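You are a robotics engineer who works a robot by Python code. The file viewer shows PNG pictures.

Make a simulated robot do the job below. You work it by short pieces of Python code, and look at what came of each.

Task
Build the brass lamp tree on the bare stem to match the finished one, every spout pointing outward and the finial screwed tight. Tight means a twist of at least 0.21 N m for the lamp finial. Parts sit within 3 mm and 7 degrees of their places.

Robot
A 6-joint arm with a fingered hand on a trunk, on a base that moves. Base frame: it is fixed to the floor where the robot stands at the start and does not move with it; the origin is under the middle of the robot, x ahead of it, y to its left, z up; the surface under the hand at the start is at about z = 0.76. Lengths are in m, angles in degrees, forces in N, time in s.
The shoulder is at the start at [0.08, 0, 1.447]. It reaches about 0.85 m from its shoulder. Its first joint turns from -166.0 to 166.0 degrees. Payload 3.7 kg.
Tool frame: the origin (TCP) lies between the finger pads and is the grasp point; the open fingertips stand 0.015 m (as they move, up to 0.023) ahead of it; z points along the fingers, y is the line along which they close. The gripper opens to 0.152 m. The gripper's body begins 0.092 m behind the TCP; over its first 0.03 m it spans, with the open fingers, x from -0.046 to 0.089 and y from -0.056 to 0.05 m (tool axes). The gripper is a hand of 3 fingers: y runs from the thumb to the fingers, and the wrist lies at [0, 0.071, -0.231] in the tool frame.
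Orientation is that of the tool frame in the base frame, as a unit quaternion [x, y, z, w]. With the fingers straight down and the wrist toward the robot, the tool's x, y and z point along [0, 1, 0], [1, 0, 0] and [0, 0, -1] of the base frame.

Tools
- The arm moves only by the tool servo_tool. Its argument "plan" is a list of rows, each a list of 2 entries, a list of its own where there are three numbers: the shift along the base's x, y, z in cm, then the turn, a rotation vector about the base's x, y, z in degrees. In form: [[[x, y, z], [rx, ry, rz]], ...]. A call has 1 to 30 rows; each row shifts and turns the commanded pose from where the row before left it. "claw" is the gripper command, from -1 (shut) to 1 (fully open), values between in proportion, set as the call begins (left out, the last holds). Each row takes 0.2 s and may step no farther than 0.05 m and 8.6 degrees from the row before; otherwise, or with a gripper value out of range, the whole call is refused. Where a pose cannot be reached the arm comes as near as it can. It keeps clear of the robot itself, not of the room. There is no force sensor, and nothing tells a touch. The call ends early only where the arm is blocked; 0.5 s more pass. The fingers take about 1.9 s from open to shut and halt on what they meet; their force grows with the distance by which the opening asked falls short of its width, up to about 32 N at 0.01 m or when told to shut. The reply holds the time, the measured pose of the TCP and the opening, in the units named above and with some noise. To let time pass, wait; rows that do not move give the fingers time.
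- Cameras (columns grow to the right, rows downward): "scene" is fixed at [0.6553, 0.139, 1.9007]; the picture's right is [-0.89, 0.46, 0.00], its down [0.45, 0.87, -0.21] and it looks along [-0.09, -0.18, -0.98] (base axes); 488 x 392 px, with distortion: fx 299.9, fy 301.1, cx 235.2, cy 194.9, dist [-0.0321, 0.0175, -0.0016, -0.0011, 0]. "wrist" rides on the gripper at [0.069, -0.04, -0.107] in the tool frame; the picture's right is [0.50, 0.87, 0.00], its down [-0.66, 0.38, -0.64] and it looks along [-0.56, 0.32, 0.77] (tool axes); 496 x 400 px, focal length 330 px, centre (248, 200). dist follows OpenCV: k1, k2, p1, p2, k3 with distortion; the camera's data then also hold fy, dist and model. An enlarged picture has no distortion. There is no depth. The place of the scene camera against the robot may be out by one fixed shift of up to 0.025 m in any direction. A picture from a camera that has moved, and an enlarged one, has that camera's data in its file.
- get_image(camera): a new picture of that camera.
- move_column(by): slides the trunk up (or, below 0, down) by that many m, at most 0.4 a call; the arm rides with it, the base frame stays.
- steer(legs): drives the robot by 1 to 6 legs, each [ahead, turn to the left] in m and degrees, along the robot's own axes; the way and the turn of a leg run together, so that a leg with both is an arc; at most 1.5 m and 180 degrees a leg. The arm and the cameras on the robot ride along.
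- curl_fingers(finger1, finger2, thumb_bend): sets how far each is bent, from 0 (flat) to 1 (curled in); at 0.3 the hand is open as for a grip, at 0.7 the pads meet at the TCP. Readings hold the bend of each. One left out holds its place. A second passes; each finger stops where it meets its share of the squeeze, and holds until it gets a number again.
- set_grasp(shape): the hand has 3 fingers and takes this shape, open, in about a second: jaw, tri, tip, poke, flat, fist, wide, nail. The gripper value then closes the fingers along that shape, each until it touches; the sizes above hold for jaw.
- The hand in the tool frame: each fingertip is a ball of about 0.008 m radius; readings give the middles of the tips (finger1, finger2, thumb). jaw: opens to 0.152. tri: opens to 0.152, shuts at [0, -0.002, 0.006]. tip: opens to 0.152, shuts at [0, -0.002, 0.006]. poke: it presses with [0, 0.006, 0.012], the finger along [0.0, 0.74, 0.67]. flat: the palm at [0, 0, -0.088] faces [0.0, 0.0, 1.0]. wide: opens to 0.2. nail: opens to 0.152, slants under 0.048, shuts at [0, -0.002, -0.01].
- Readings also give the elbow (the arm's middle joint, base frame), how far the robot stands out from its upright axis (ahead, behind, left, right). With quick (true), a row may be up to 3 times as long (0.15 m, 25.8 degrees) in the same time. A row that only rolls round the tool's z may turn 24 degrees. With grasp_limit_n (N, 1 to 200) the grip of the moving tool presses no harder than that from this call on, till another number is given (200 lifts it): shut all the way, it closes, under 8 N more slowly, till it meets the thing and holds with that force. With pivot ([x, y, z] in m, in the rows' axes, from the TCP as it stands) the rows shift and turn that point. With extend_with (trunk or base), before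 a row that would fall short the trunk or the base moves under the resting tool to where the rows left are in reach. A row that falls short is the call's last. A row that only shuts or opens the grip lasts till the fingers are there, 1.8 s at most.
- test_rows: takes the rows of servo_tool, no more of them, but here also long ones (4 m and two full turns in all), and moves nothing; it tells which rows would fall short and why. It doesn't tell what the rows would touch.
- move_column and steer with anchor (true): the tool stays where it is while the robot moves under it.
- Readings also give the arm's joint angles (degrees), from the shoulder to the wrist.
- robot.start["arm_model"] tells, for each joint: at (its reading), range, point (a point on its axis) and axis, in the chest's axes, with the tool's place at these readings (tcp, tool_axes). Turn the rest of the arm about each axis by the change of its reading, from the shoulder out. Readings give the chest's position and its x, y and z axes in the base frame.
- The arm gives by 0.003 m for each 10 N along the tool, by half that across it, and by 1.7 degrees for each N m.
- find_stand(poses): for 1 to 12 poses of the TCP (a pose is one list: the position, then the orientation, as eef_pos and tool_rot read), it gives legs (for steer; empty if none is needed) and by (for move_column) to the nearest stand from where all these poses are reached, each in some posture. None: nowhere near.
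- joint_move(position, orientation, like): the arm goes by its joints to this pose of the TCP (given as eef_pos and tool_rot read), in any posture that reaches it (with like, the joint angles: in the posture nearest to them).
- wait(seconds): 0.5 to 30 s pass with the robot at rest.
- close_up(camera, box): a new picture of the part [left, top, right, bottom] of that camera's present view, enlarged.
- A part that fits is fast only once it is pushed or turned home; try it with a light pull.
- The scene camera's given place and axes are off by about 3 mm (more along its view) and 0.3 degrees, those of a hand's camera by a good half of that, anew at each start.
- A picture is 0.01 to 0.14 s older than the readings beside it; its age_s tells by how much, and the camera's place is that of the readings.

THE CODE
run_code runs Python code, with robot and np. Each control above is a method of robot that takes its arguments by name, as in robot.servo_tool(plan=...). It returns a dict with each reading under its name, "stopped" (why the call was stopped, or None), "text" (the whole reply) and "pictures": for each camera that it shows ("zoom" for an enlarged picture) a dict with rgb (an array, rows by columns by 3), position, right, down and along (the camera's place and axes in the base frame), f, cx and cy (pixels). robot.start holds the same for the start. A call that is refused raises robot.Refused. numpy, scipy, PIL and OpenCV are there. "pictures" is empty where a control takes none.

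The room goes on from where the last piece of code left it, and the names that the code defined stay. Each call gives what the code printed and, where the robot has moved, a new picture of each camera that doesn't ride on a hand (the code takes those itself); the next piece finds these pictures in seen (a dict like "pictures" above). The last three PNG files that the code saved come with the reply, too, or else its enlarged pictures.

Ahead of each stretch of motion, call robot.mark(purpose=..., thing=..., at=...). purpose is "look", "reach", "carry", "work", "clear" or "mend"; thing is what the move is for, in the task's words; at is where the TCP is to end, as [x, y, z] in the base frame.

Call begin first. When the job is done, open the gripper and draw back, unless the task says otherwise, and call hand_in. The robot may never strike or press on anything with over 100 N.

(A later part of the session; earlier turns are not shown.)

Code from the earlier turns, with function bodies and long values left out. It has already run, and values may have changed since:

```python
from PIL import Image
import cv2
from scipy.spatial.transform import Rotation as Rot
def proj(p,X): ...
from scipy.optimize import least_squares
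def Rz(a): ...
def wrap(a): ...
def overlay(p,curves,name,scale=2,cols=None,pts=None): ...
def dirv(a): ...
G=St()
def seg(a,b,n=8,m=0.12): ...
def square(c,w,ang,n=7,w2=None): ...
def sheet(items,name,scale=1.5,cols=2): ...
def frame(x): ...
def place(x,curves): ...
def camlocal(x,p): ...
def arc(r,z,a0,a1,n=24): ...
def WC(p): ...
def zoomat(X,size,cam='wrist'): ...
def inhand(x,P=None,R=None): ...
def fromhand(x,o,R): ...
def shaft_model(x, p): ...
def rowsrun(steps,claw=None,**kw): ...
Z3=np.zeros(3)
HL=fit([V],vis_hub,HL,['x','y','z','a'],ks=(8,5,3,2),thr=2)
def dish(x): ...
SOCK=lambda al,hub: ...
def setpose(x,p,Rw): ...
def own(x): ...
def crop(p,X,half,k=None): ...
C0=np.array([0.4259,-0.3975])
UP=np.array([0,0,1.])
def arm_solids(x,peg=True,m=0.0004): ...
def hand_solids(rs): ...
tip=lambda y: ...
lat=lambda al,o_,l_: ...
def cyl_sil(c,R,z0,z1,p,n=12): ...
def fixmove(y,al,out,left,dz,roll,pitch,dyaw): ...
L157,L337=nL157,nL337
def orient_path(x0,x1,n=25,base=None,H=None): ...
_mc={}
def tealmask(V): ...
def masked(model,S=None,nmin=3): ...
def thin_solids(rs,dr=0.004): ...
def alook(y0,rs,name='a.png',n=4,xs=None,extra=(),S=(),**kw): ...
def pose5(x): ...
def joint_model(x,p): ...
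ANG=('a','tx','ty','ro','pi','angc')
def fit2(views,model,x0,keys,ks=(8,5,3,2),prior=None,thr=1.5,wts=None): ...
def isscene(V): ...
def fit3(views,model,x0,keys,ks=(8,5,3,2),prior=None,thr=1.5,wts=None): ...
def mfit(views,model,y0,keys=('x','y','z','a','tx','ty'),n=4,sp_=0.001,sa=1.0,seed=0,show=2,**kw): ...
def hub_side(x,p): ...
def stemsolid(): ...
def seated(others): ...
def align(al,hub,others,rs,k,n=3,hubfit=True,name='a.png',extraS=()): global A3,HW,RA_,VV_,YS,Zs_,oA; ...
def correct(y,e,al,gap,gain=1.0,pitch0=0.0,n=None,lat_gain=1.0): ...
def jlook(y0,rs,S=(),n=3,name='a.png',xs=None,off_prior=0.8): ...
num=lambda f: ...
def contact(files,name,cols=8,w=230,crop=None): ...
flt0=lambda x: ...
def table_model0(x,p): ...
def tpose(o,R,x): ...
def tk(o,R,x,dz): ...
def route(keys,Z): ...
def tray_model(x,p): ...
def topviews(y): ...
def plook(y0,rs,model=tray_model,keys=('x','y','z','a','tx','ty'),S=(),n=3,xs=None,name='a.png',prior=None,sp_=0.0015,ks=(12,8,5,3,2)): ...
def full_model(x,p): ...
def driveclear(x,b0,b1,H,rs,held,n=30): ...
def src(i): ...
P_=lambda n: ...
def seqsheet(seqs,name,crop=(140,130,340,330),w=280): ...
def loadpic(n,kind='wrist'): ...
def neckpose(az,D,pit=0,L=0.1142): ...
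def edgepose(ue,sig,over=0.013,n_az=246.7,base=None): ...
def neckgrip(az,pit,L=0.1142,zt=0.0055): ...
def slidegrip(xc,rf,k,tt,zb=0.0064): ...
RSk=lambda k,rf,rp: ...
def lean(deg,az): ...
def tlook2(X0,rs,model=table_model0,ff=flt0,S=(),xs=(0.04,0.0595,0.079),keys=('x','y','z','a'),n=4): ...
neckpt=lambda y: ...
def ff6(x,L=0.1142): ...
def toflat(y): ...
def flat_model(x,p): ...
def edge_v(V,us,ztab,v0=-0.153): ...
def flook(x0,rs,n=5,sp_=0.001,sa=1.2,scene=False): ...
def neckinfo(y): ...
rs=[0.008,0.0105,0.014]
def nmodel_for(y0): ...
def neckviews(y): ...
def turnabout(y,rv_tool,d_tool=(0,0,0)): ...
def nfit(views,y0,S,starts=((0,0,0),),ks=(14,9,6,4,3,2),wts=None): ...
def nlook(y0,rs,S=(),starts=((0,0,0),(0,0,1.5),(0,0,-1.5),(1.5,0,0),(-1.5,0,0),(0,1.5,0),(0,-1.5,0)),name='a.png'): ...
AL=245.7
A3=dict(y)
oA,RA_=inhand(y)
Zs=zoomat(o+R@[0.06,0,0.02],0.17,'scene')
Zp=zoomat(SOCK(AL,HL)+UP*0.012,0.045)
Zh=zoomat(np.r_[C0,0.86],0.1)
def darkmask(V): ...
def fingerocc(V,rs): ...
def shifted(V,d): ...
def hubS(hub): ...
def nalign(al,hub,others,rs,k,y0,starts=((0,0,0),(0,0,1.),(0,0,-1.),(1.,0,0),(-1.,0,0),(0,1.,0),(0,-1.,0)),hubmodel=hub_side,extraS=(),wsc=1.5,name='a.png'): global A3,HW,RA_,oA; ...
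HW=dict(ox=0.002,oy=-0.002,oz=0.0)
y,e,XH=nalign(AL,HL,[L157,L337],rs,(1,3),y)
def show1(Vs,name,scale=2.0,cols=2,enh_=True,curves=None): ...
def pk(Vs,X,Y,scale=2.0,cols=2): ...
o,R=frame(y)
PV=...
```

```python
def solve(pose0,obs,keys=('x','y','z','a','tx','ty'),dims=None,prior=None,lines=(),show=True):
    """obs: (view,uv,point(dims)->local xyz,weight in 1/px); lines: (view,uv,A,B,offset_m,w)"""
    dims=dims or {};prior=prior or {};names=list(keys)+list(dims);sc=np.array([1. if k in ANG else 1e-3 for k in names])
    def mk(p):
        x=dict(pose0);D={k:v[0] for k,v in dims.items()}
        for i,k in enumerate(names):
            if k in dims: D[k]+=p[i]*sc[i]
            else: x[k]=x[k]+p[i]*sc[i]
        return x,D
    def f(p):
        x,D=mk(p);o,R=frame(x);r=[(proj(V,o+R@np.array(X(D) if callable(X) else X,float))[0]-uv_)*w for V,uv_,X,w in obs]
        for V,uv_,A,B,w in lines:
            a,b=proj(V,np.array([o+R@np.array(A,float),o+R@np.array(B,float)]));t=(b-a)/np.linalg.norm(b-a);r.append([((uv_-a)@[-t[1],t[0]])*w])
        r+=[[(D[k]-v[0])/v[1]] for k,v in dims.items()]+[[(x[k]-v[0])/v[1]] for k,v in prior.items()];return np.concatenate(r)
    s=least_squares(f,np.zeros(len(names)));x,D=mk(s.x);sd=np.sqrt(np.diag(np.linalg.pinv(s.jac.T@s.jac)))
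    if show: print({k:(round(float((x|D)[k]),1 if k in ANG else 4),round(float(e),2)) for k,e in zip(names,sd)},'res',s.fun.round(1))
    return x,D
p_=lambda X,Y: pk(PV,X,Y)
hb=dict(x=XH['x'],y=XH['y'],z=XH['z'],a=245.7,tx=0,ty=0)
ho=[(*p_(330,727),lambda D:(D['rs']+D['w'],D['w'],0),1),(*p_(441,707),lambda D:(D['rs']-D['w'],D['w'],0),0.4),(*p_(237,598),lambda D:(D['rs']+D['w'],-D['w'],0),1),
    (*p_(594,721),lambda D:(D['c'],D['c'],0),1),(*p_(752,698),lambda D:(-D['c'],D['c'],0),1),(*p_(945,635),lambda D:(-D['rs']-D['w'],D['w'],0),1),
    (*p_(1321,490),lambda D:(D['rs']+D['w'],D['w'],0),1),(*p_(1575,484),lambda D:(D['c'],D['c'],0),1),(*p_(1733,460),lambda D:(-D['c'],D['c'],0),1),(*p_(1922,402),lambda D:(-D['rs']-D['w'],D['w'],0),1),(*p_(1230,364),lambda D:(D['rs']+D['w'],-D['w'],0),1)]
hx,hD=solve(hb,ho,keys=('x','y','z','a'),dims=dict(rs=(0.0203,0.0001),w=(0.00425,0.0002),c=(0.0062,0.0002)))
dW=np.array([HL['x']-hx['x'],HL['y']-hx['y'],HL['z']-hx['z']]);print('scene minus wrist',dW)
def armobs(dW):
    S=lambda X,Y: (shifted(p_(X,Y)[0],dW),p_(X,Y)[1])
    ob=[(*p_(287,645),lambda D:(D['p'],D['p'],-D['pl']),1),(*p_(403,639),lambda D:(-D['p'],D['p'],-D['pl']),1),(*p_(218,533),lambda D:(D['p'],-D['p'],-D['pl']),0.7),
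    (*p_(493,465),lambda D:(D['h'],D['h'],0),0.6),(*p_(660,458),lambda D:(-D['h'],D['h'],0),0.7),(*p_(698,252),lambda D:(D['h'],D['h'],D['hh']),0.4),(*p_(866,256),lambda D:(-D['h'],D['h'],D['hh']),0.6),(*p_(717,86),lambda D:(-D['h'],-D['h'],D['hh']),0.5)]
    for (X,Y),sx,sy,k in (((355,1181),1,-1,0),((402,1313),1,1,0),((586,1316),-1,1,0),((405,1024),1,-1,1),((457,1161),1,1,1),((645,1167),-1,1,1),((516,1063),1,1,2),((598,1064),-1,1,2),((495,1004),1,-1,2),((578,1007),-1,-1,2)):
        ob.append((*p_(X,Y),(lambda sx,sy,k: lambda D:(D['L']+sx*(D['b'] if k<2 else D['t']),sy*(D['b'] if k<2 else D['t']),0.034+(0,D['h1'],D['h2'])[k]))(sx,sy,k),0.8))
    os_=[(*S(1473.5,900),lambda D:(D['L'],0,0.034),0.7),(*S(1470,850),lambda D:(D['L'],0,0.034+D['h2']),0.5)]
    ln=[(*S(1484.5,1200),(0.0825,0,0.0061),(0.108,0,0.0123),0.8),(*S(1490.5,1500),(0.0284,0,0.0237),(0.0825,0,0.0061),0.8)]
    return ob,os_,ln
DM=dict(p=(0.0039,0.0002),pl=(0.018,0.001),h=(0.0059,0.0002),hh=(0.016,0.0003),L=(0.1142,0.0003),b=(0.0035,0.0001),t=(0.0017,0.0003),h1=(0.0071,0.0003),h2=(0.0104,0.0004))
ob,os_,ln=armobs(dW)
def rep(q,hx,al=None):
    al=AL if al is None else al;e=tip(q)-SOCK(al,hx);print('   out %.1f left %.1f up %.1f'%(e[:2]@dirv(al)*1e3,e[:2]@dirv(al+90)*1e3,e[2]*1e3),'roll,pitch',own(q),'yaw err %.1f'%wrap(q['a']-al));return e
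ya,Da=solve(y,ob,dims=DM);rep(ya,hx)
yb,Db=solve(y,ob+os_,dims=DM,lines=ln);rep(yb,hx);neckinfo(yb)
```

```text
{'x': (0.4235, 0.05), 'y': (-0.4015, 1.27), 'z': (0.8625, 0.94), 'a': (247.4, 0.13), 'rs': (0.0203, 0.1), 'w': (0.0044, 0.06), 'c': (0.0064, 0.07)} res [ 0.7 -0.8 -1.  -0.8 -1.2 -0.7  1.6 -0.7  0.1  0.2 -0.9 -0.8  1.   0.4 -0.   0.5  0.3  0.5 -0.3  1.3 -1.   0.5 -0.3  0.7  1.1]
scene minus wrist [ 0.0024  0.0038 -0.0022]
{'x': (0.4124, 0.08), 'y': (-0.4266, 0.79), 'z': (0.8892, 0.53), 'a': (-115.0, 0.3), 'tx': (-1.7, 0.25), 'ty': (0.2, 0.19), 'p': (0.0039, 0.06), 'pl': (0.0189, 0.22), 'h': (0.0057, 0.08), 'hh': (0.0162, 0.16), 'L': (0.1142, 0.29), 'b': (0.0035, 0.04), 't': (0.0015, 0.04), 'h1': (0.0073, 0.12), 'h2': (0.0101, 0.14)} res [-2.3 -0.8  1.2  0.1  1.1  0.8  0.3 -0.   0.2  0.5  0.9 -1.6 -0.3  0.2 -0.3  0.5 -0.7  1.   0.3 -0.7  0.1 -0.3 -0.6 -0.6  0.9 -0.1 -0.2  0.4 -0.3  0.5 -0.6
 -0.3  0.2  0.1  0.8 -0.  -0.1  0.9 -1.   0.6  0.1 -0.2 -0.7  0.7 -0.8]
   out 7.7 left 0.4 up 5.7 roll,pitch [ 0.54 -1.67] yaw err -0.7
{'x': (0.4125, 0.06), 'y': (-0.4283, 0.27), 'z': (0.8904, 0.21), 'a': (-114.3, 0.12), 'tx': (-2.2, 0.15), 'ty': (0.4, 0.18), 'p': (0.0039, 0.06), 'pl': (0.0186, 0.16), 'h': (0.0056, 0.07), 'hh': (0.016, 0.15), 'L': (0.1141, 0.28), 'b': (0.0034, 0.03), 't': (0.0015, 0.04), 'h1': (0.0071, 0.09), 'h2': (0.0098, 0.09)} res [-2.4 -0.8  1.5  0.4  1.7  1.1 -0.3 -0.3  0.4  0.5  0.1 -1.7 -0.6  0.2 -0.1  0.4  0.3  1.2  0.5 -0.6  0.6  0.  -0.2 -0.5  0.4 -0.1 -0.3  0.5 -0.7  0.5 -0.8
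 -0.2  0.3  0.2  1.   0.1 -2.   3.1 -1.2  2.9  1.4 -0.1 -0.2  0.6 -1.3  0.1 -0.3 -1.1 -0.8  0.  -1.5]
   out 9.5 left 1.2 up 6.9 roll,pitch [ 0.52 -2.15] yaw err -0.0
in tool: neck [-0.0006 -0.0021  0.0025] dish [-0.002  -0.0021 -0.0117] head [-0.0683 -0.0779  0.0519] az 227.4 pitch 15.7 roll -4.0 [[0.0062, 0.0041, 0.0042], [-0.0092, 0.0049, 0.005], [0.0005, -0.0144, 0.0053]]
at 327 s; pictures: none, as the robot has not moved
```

```python
def arm_edges(x,p):
    """full_model plus the peg's end and the pin's shoulder"""
    if isscene(p): return full_model(x,p)
    xv=dict(x,**x['vis']) if 'vis' in x else x;L=x['L'];cs=full_model(x,p);c=camlocal(xv,p);ex=[]
    for n_ in ((1,0),(0,1),(-1,0),(0,-1)):
        n_=np.array(n_,float);t=np.array([-n_[1],n_[0]])
        if x.get('peg',1) and c[:2]@n_>0.02 and c[2]>0: ex.append(seg([*(n_*0.0039-t*0.0039),-0.0186],[*(n_*0.0039+t*0.0039),-0.0186],9))
        if (c[:2]-[L,0])@n_>0.01: ex.append(seg([*(n_*0.00345-t*0.00345+[L,0]),0.0412],[*(n_*0.00345+t*0.00345+[L,0]),0.0412],7))
    return cs+place(x,ex)
def hub_side2(x,p):
    c=np.array([x['x'],x['y']]);z=x['z'];h=x.get('hh',0.0215);Rr=x.get('Rr',0.0298);cs,a,b=cyl_sil(c,Rr,z-h+0.0012,z-0.0012,p)
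    cs+=[np.r_[c,0]+arc(Rr-0.0003,z-h+0.0003,a-b,a+b,40),np.r_[c,0]+arc(Rr-0.0003,z-0.0003,a+b,a-b+360,40)]
    cs+=place(x,sum([square((*(0.0203*dirv(90*k)),0),0.0086,0,12) for k in x['ks']],[]))
    xv=dict(x,**x['vis']) if 'vis' in x else x;cl=camlocal(xv,p);ex=[]
    for k in range(4):
        n_=dirv(90*k+x.get('angc',0));t=np.array([-n_[1],n_[0]])
        if cl[:2]@n_>0.02 and not x.get('nohole'): ex.append(seg([*(n_*0.0063-t*0.0063),0],[*(n_*0.0063+t*0.0063),0],10))
    cs+=place(x,ex)
    if x.get('stem',1): cs+=shaft_model(dict(x=c[0],y=c[1],w=0.0117,a=-22.9,z0=z+0.002,z1=min(z+0.1,0.998)),p)
    return cs
def stem_at(d,z0=0.8): return [('b',np.r_[C0,0]-d,Rz(-22.9),np.array([-.0054,-.0054,z0]),np.array([.0054,.0054,1.004]))]
def peg_solids(y):
    o,R=frame(y);return [('b',o,R,np.array([-.0046,-.0046,-0.0215]),np.array([.0046,.0046,0])),('b',o,R,np.array([-.0066,-.0066,-0.0005]),np.array([.0066,.0066,0.0165]))]+[s for s in arm_solids(y) if s[0]=='c']
def ncheck(al,hub,others,rs,k,y0=None,armfit=True,keys=('x','y','z'),extraS=(),name='a.png',pr=0.0006):
    """track the hub and the held arm from the last good poses"""
    global HW,A3,oA,RA_,PV,XH
    y0=y0 or fromhand(A3,oA,RA_);d0=np.array([HW['ox'],HW['oy'],-HW['oz']]);ts=thin_solids(rs,0.004);H0=np.array([hub['x'],hub['y'],hub['z']])-d0
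    Zh=fingerocc(zoomat(H0-UP*0.004,0.1),rs);Zp=fingerocc(zoomat(SOCK(al,hub)*0.75+np.r_[C0,hub['z']]*0.25-d0+UP*0.008,0.056),rs);VV=[fingerocc(V,rs) for V in neckviews(y0)]
    sh=lambda L_: [dict(t,x=t['x']-d0[0],y=t['y']-d0[1],z=t['z']-d0[2]) for t in L_]
    mh=masked(hub_side2,ts+peg_solids(y0)+seated(sh(others))+stem_at(d0,hub['z']+0.0005)+list(extraS))
    X=mfit([Zh,Zp],mh,dict(hub,x=H0[0],y=H0[1],z=H0[2],ks=k),keys=keys,n=6,sp_=0.0008,ks=(14,9,6,4,3,2),show=2,prior=dict(z=0.0004));XH=X
    d=np.array([hub['x']-X['x'],hub['y']-X['y'],hub['z']-X['z']]);HW.update(ox=d[0],oy=d[1],oz=-d[2]);print('scene minus wrist mm',(d*1e3).round(1))
    SS=ts+stem_at(d)+hubS(X)+seated(sh(others))+list(extraS);y=y0
    if armfit:
        res=[]
        for rv in ((0,0,0),(0,0,0.5),(0,0,-0.5),(0.6,0,0),(-0.6,0,0),(0,0.6,0),(0,-0.6,0)):
            y1=turnabout(y0,rv);o0,R0=frame(y1);N=dish(y1)
            to=lambda x: dict(setpose(y1,frame(x)[0]+frame(x)[1]@(o0-N),frame(x)[1]@R0),peg=1)
            m_=lambda x,p: arm_edges(dict(to(x),**({'vis':to(x['vis'])} if 'vis' in x else {})),p)
            x=fit3(VV+[Zp],masked(m_,SS),dict(x=N[0],y=N[1],z=N[2],a=0.,tx=0.,ty=0.),['x','y','z','a','tx','ty'],ks=(10,6,4,3,2),prior=dict(x=pr/4,y=pr/4,z=pr/4));res.append(dict(to(x),sc=x['sc']))
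        res.sort(key=lambda t:-t['sc']);print('  arm scores',[round(t['sc']) for t in res]);y=res[0]
        o2,Rn=inhand(y);print('in-hand change mm',((o2-oA)*1e3).round(1),'deg',Rot.from_matrix(RA_.T@Rn).as_rotvec(degrees=True).round(1),G.last['fingertips'])
    print('as carried',end='');rep(y0,X,al);print('as fitted',end='');e=rep(y,X,al)
    m=masked(arm_edges,SS);PV=[Zh,Zp,VV[1],Zp];show1(PV,name,curves=[mh(X,Zh),mh(X,Zp)+m(y,Zp),m(y,VV[1]),[]]);return y,e
HL['a']=-22.8;AL=247.2;HW.update(ox=dW[0],oy=dW[1],oz=-dW[2])
oa,Ra=frame(ya);ob_,Rb=frame(yb);y=setpose(yb,0.35*oa+0.65*ob_,Rot.from_matrix([Ra,Rb]).mean([0.35,0.65]).as_matrix());A3=dict(y);oA,RA_=inhand(y)
e=rep(y,hx)
ro,pi=own(y);d,rv=fixmove(y,AL,e[:2]@dirv(AL)*1e3-0.4,e[:2]@dirv(AL+90)*1e3,0.003-e[2],ro,pi+1.0,wrap(y['a']-AL));print(d,rv)
dz=0.003-e[2];dl=d-UP*dz
r=rowsrun([(dl*0.4,rv*0.4),(dl*0.45+UP*dz*0.4,rv*0.45),(dl*0.15+UP*dz*0.45,rv*0.15),(UP*dz*0.15,Z3)])
y,e=ncheck(AL,HL,[L157,L337],rs,(1,3))
```

```text
out 8.9 left 0.1 up 6.4 roll,pitch [ 0.53 -1.98] yaw err -1.8
[ 0.0064  0.0056 -0.0054] [1.1088 0.1088 1.752 ]
t=328.1 P=[ 0.3723 -0.5234  0.9134] psi=-156.0 tilt=[15.1 -2.1] w=0.0128 H=1.369 q=[-91, 12, 0, 104, 40, -85, 148]
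  cmd [   0.3719   -0.525     0.9123 -155.8467   15.0496   -2.0275] lag mm [1.2 0.8 1. ]
   120 {'x': 0.4237, 'y': -0.3987, 'z': 0.8625}
   120 {'x': 0.4237, 'y': -0.3988, 'z': 0.8626}
scene minus wrist mm [ 2.2  1.  -2.2]
  arm scores [96, 95, 95, 95, 88, 88, 82]
in-hand change mm [-0.1  0.2  0.1] deg [-0.3 -0.1  0. ] [[0.0062, 0.0041, 0.0042], [-0.0092, 0.0049, 0.005], [0.0005, -0.0144, 0.0053]]
as carried   out 0.9 left 1.6 up 5.6 roll,pitch [ 0.14 -0.84] yaw err -0.2
as fitted   out 1.0 left 1.3 up 5.4 roll,pitch [-0.12 -0.89] yaw err -0.2
at 328 s; pictures: scene, a.png
```

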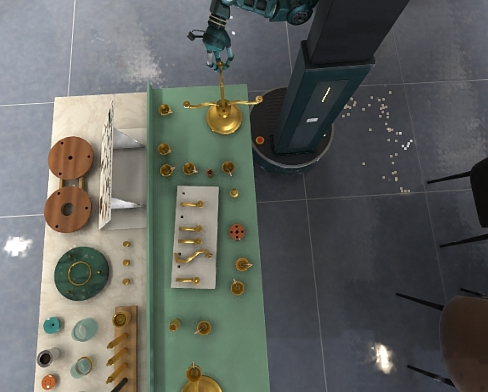

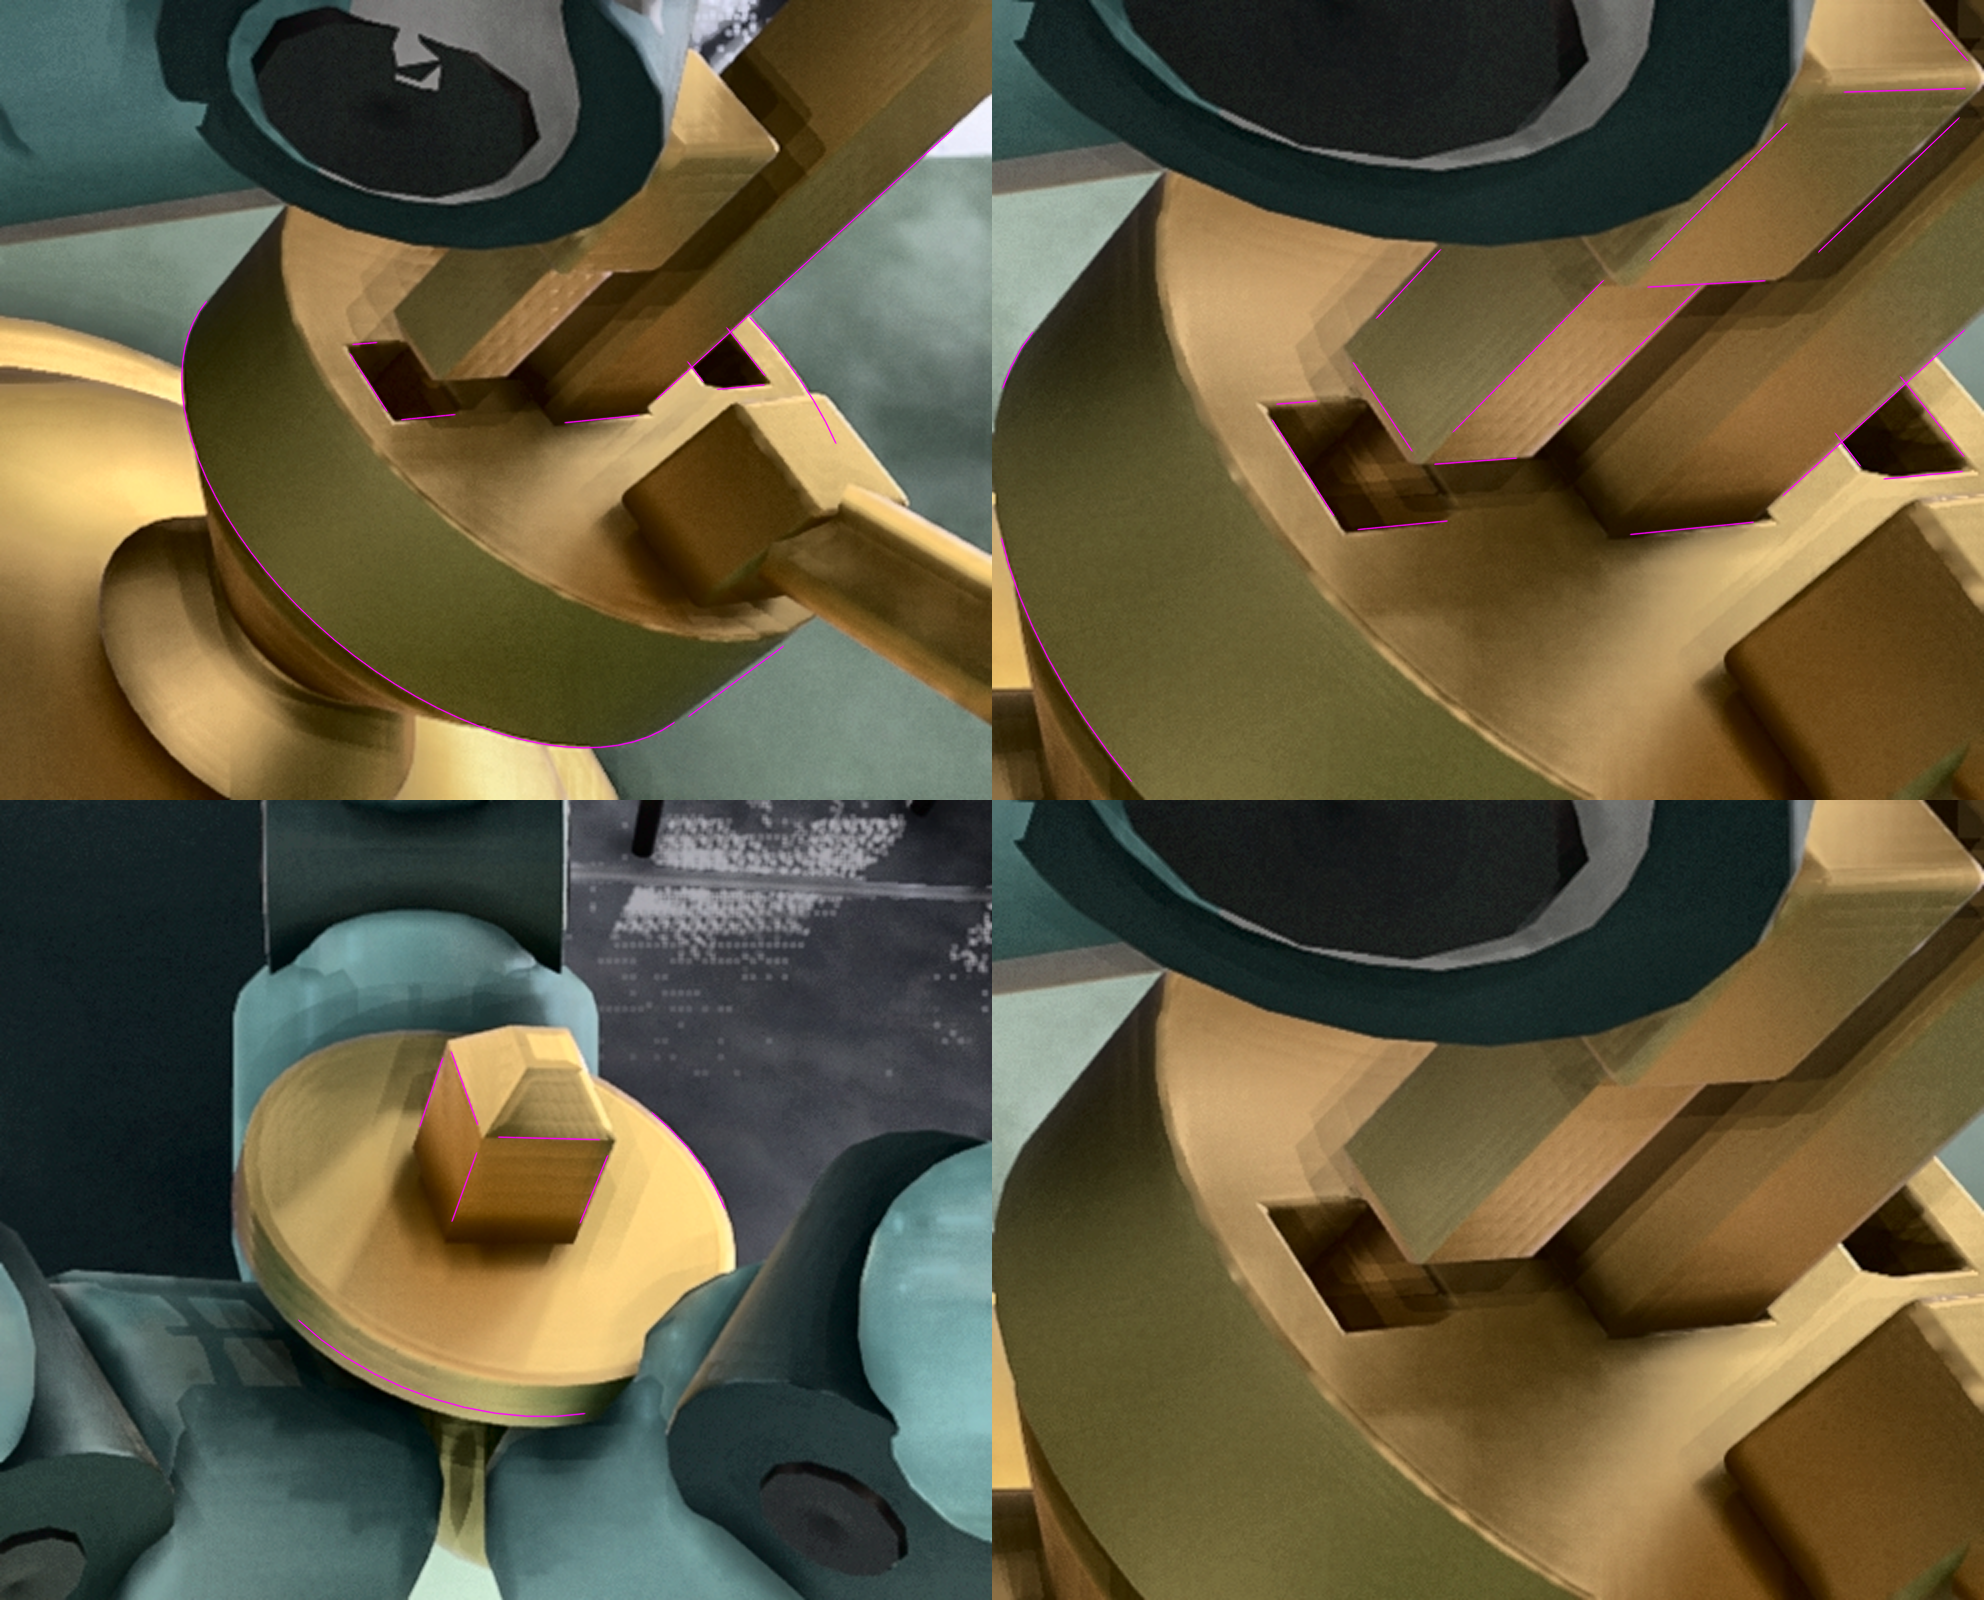

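```python
robot.mark(purpose='work',thing='long brass arm',at=[float(v) for v in G.cmd[:3]-UP*0.026])
r=rowsrun([(lat(AL,-0.7,-1.4)-UP*0.0012,Z3),(-UP*0.0025,Z3),(-UP*0.0015,Z3)])
y,e=ncheck(AL,HL,[L157,L337],rs,(1,3))
```

```text
t=329.1 P=[ 0.3712 -0.5226  0.908 ] psi=-155.8 tilt=[15.2 -2.2] w=0.0127 H=1.369 q=[-92, 11, 0, 104, 40, -84, 148]
  cmd [   0.3709   -0.5238    0.9071 -155.8467   15.0496   -2.0275] lag mm [-0.6  1.3  0.3]
   95 {'x': 0.4249, 'y': -0.4004, 'z': 0.8634}
   95 {'x': 0.4249, 'y': -0.4004, 'z': 0.8634}
scene minus wrist mm [ 1.   2.7 -3.1]
  arm scores [96, 96, 96, 95, 94, 89, 86]
in-hand change mm [-0.1  0.1  0.1] deg [-0.2 -0.   0.1] [[0.0062, 0.0041, 0.0042], [-0.0092, 0.0049, 0.005], [0.0005, -0.0144, 0.0053]]
as carried   out -0.6 left -1.7 up -0.4 roll,pitch [ 0.27 -0.69] yaw err -0.1
as fitted   out -0.6 left -1.9 up -0.6 roll,pitch [ 0.05 -0.74] yaw err 0.0
at 329 s; pictures: scene, a.png
```

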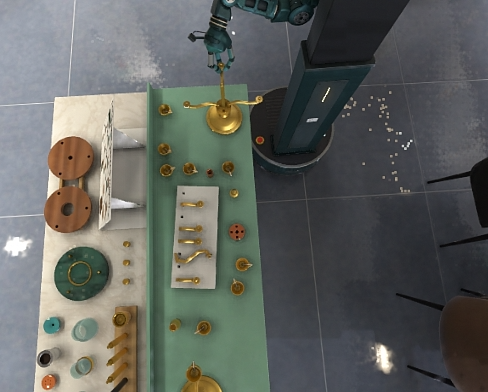

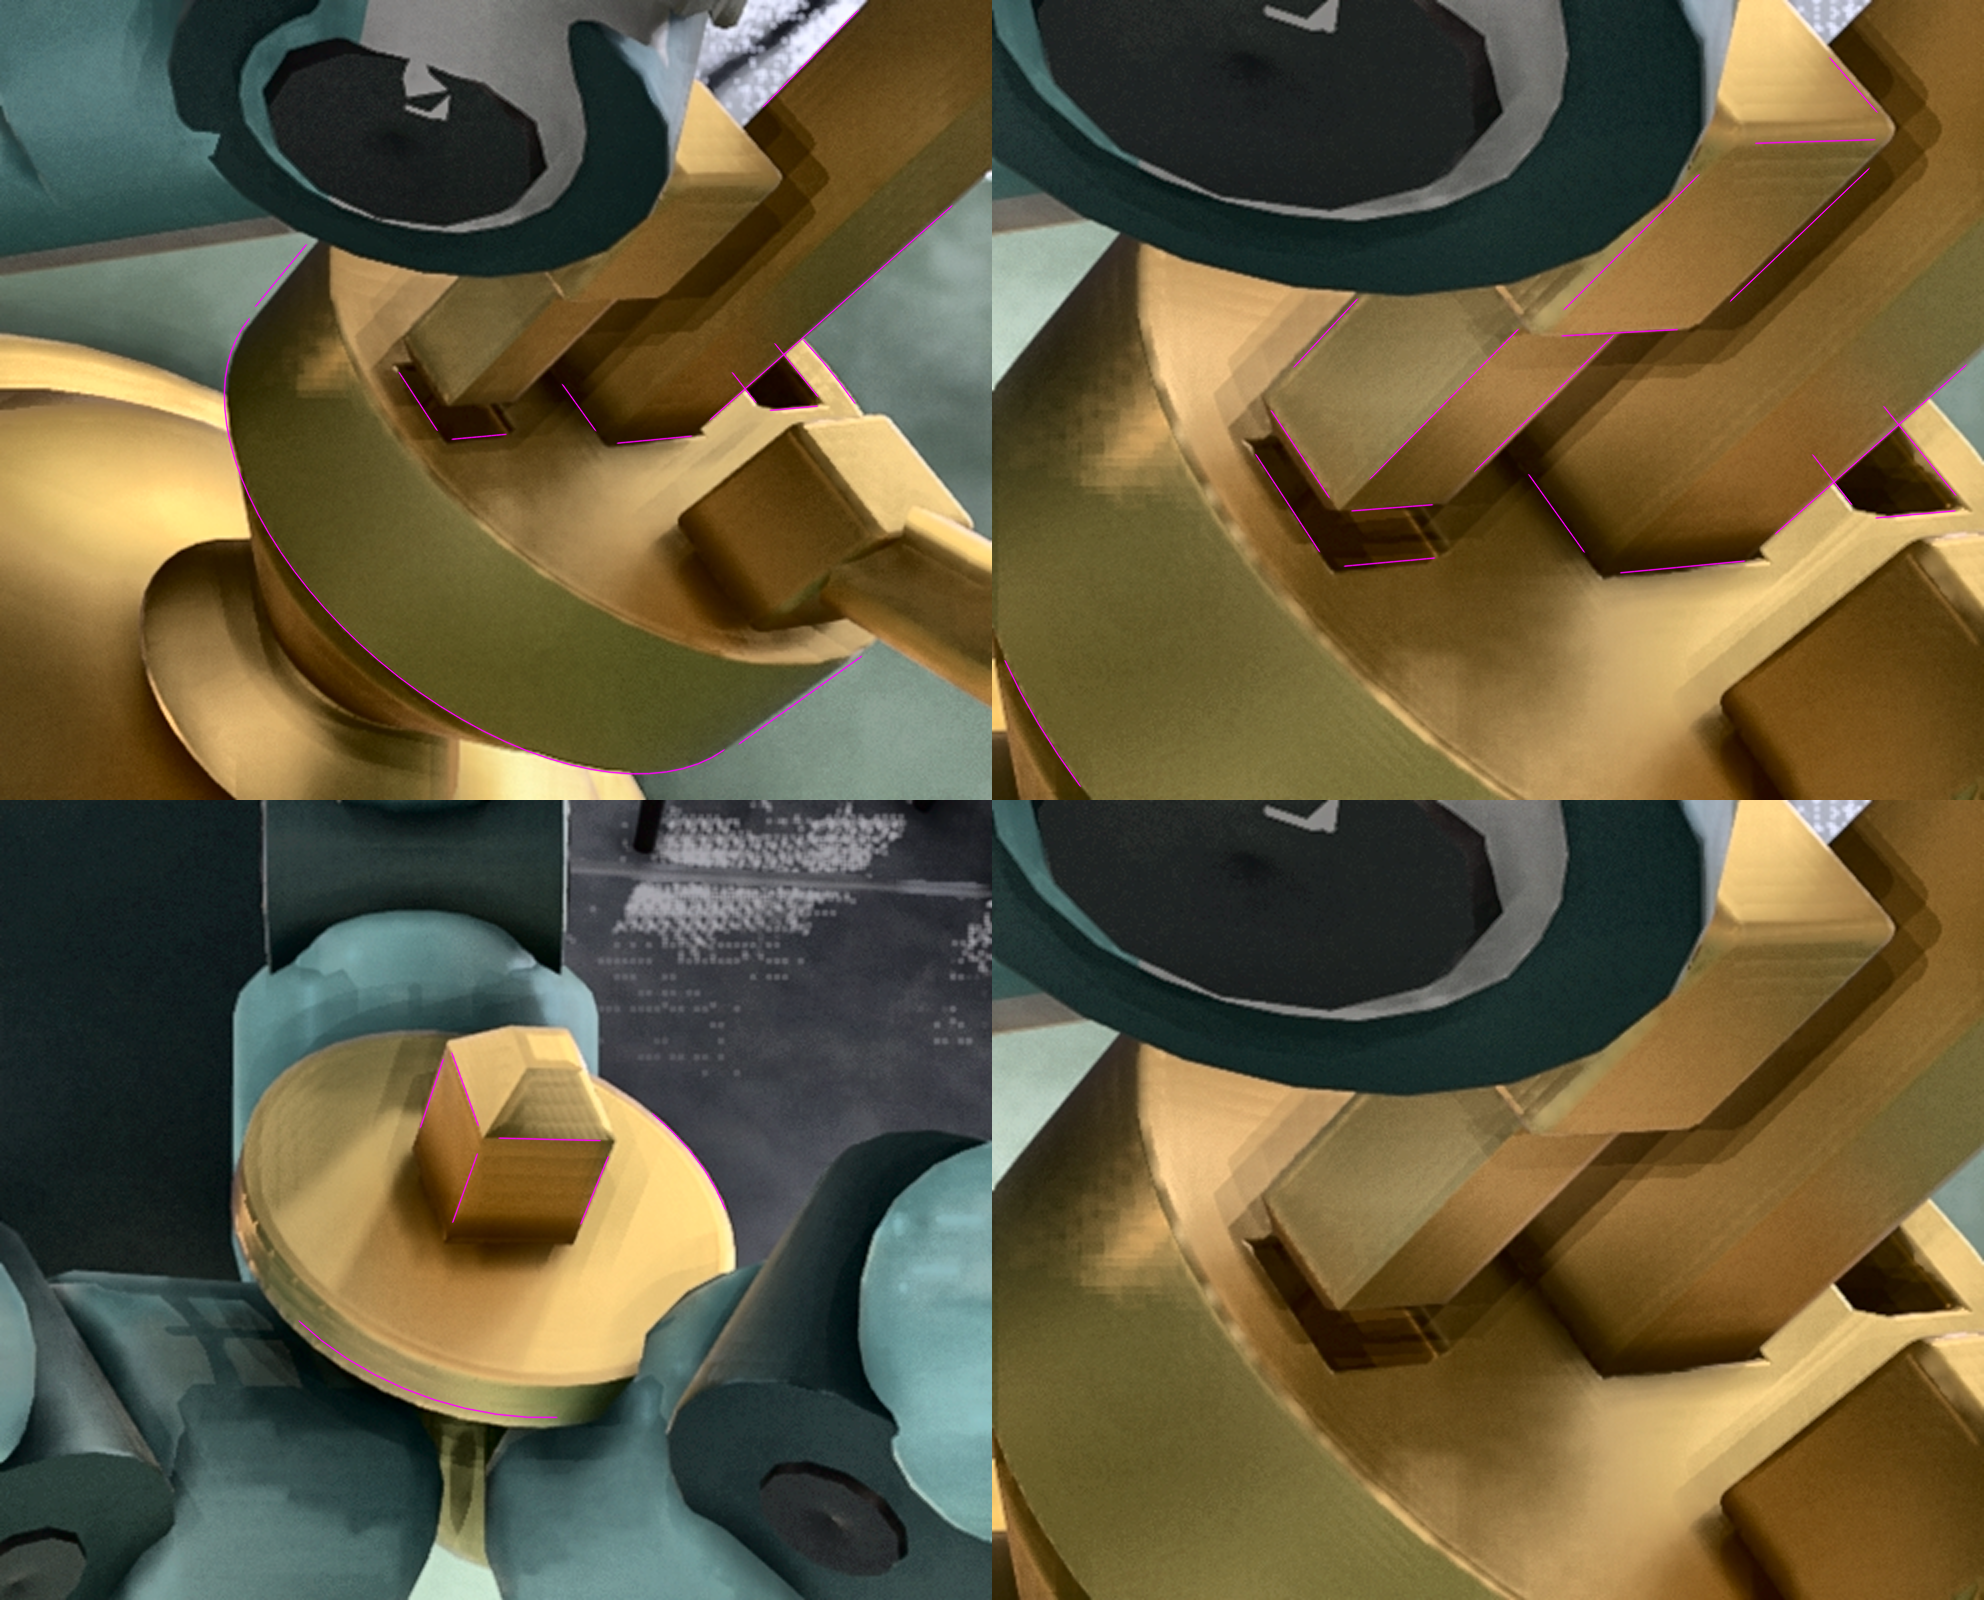

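```python
HW.update(oz=0.0022,ox=0.0016,oy=0.0022)
r=rowsrun([(lat(AL,0.2,1.1)-UP*0.0005,Z3),(-UP*0.0025,Z3),(-UP*0.003,Z3),(-UP*0.003,Z3),(-UP*0.002,Z3)])
y,e=ncheck(AL,HL,[L157,L337],rs,(1,))
```

```text
t=330.6 P=[ 0.3728 -0.5246  0.8971] psi=-155.9 tilt=[15.4 -2.3] w=0.0137 H=1.369 q=[-91, 11, 0, 101, 40, -82, 146]
  cmd [   0.3718   -0.5244    0.8961 -155.8467   15.0496   -2.0275] lag mm [0.9 0.1 0.1]
   74 {'x': 0.4245, 'y': -0.4008, 'z': 0.8633}
   71 {'x': 0.4245, 'y': -0.4007, 'z': 0.8632}
scene minus wrist mm [ 1.4  3.1 -3. ]
  arm scores [51, 47, 46, 45, 43, 32, 24]
in-hand change mm [-0.8  0.3 -0.6] deg [0.4 0.6 0.6] [[0.0062, 0.0041, 0.0042], [-0.009, 0.0053, 0.0033], [-0.0002, -0.0143, 0.0034]]
as carried   out -0.0 left 0.9 up -11.0 roll,pitch [ 0.2  -0.52] yaw err -0.2
as fitted   out -0.4 left 0.3 up -10.3 roll,pitch [0.61 0.03] yaw err 0.5
at 331 s; pictures: scene, a.png
```

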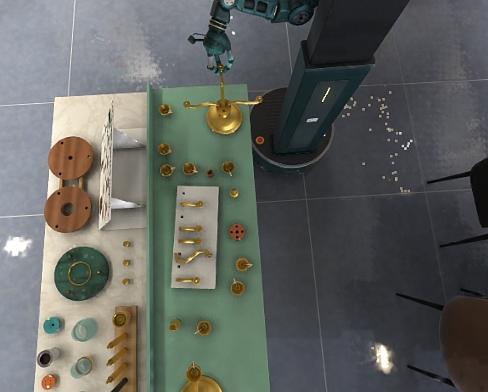

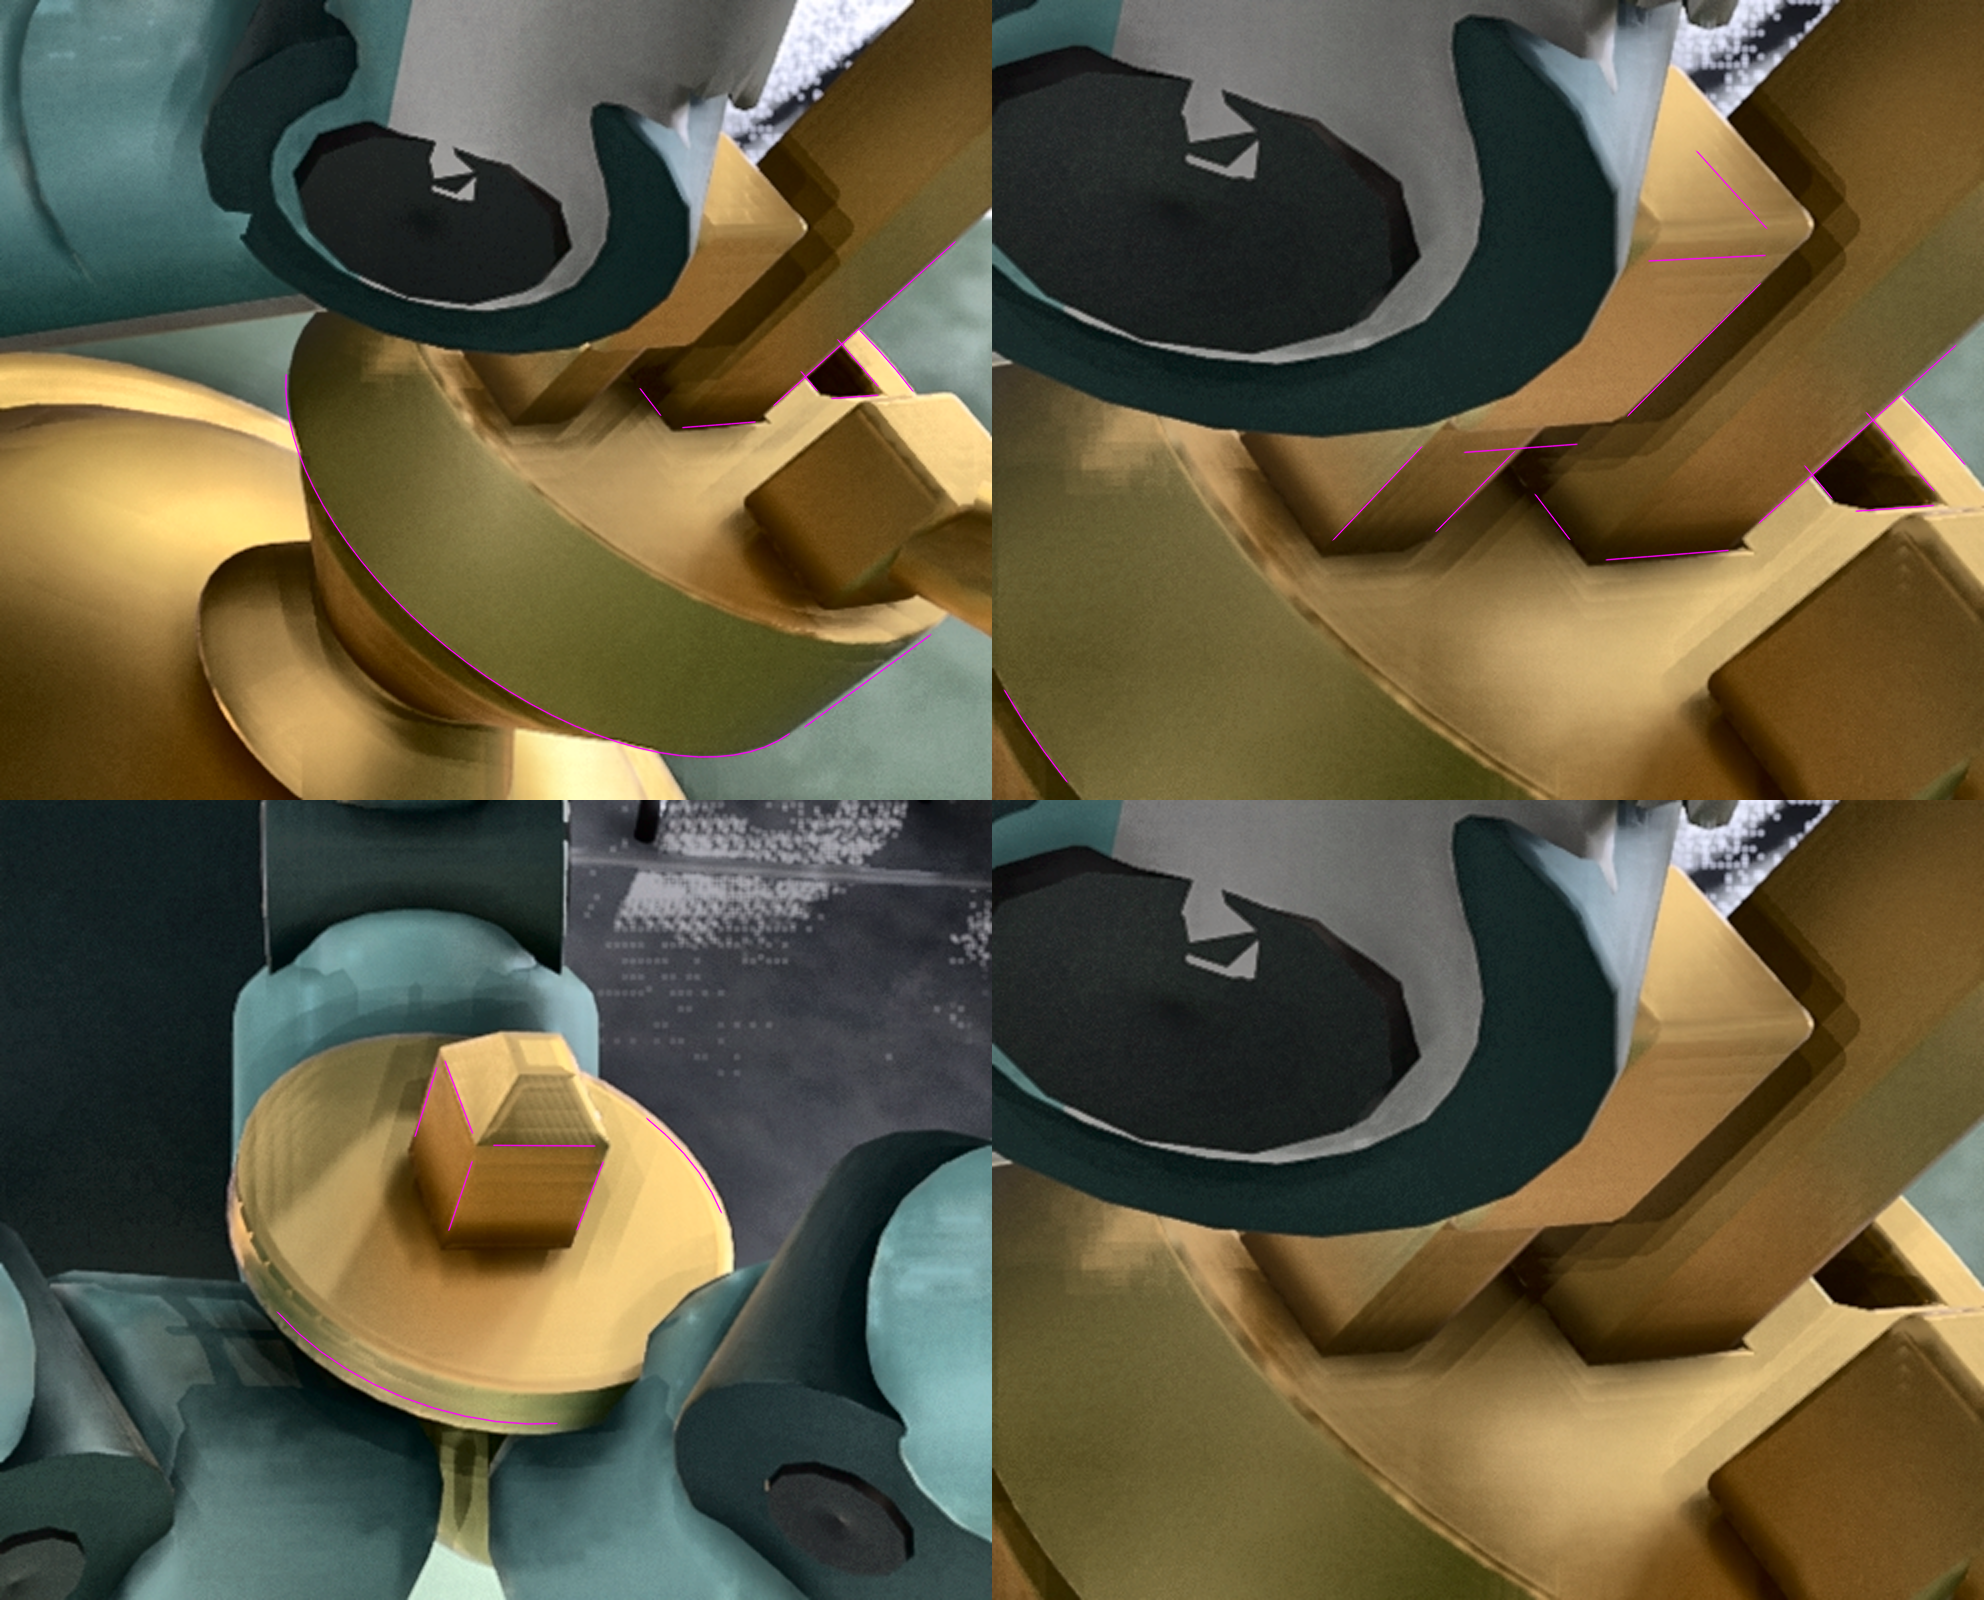

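```python
def pitched(y,deg):
    o,R=frame(y);return turnabout(y,G.R.T@R[:,1]*deg)
y,e=ncheck(AL,HL,[L157,L337],rs,(1,),y0=pitched(fromhand(A3,oA,RA_),1.5),pr=0.001)
```

```text
73 {'x': 0.4245, 'y': -0.4008, 'z': 0.8633}
   70 {'x': 0.4245, 'y': -0.4009, 'z': 0.8634}
scene minus wrist mm [ 1.4  3.1 -3. ]
  arm scores [72, 70, 68, 66, 55, 53, 47]
in-hand change mm [-1.6 -0.4 -2.6] deg [-1.   1.5  0.2] [[0.0062, 0.0041, 0.0042], [-0.009, 0.0053, 0.0033], [-0.0002, -0.0143, 0.0034]]
as carried   out -1.1 left 0.9 up -8.0 roll,pitch [0.2  0.98] yaw err -0.2
as fitted   out -1.2 left -0.2 up -8.0 roll,pitch [-0.85  1.01] yaw err 0.0
at 331 s; pictures: a.png
```

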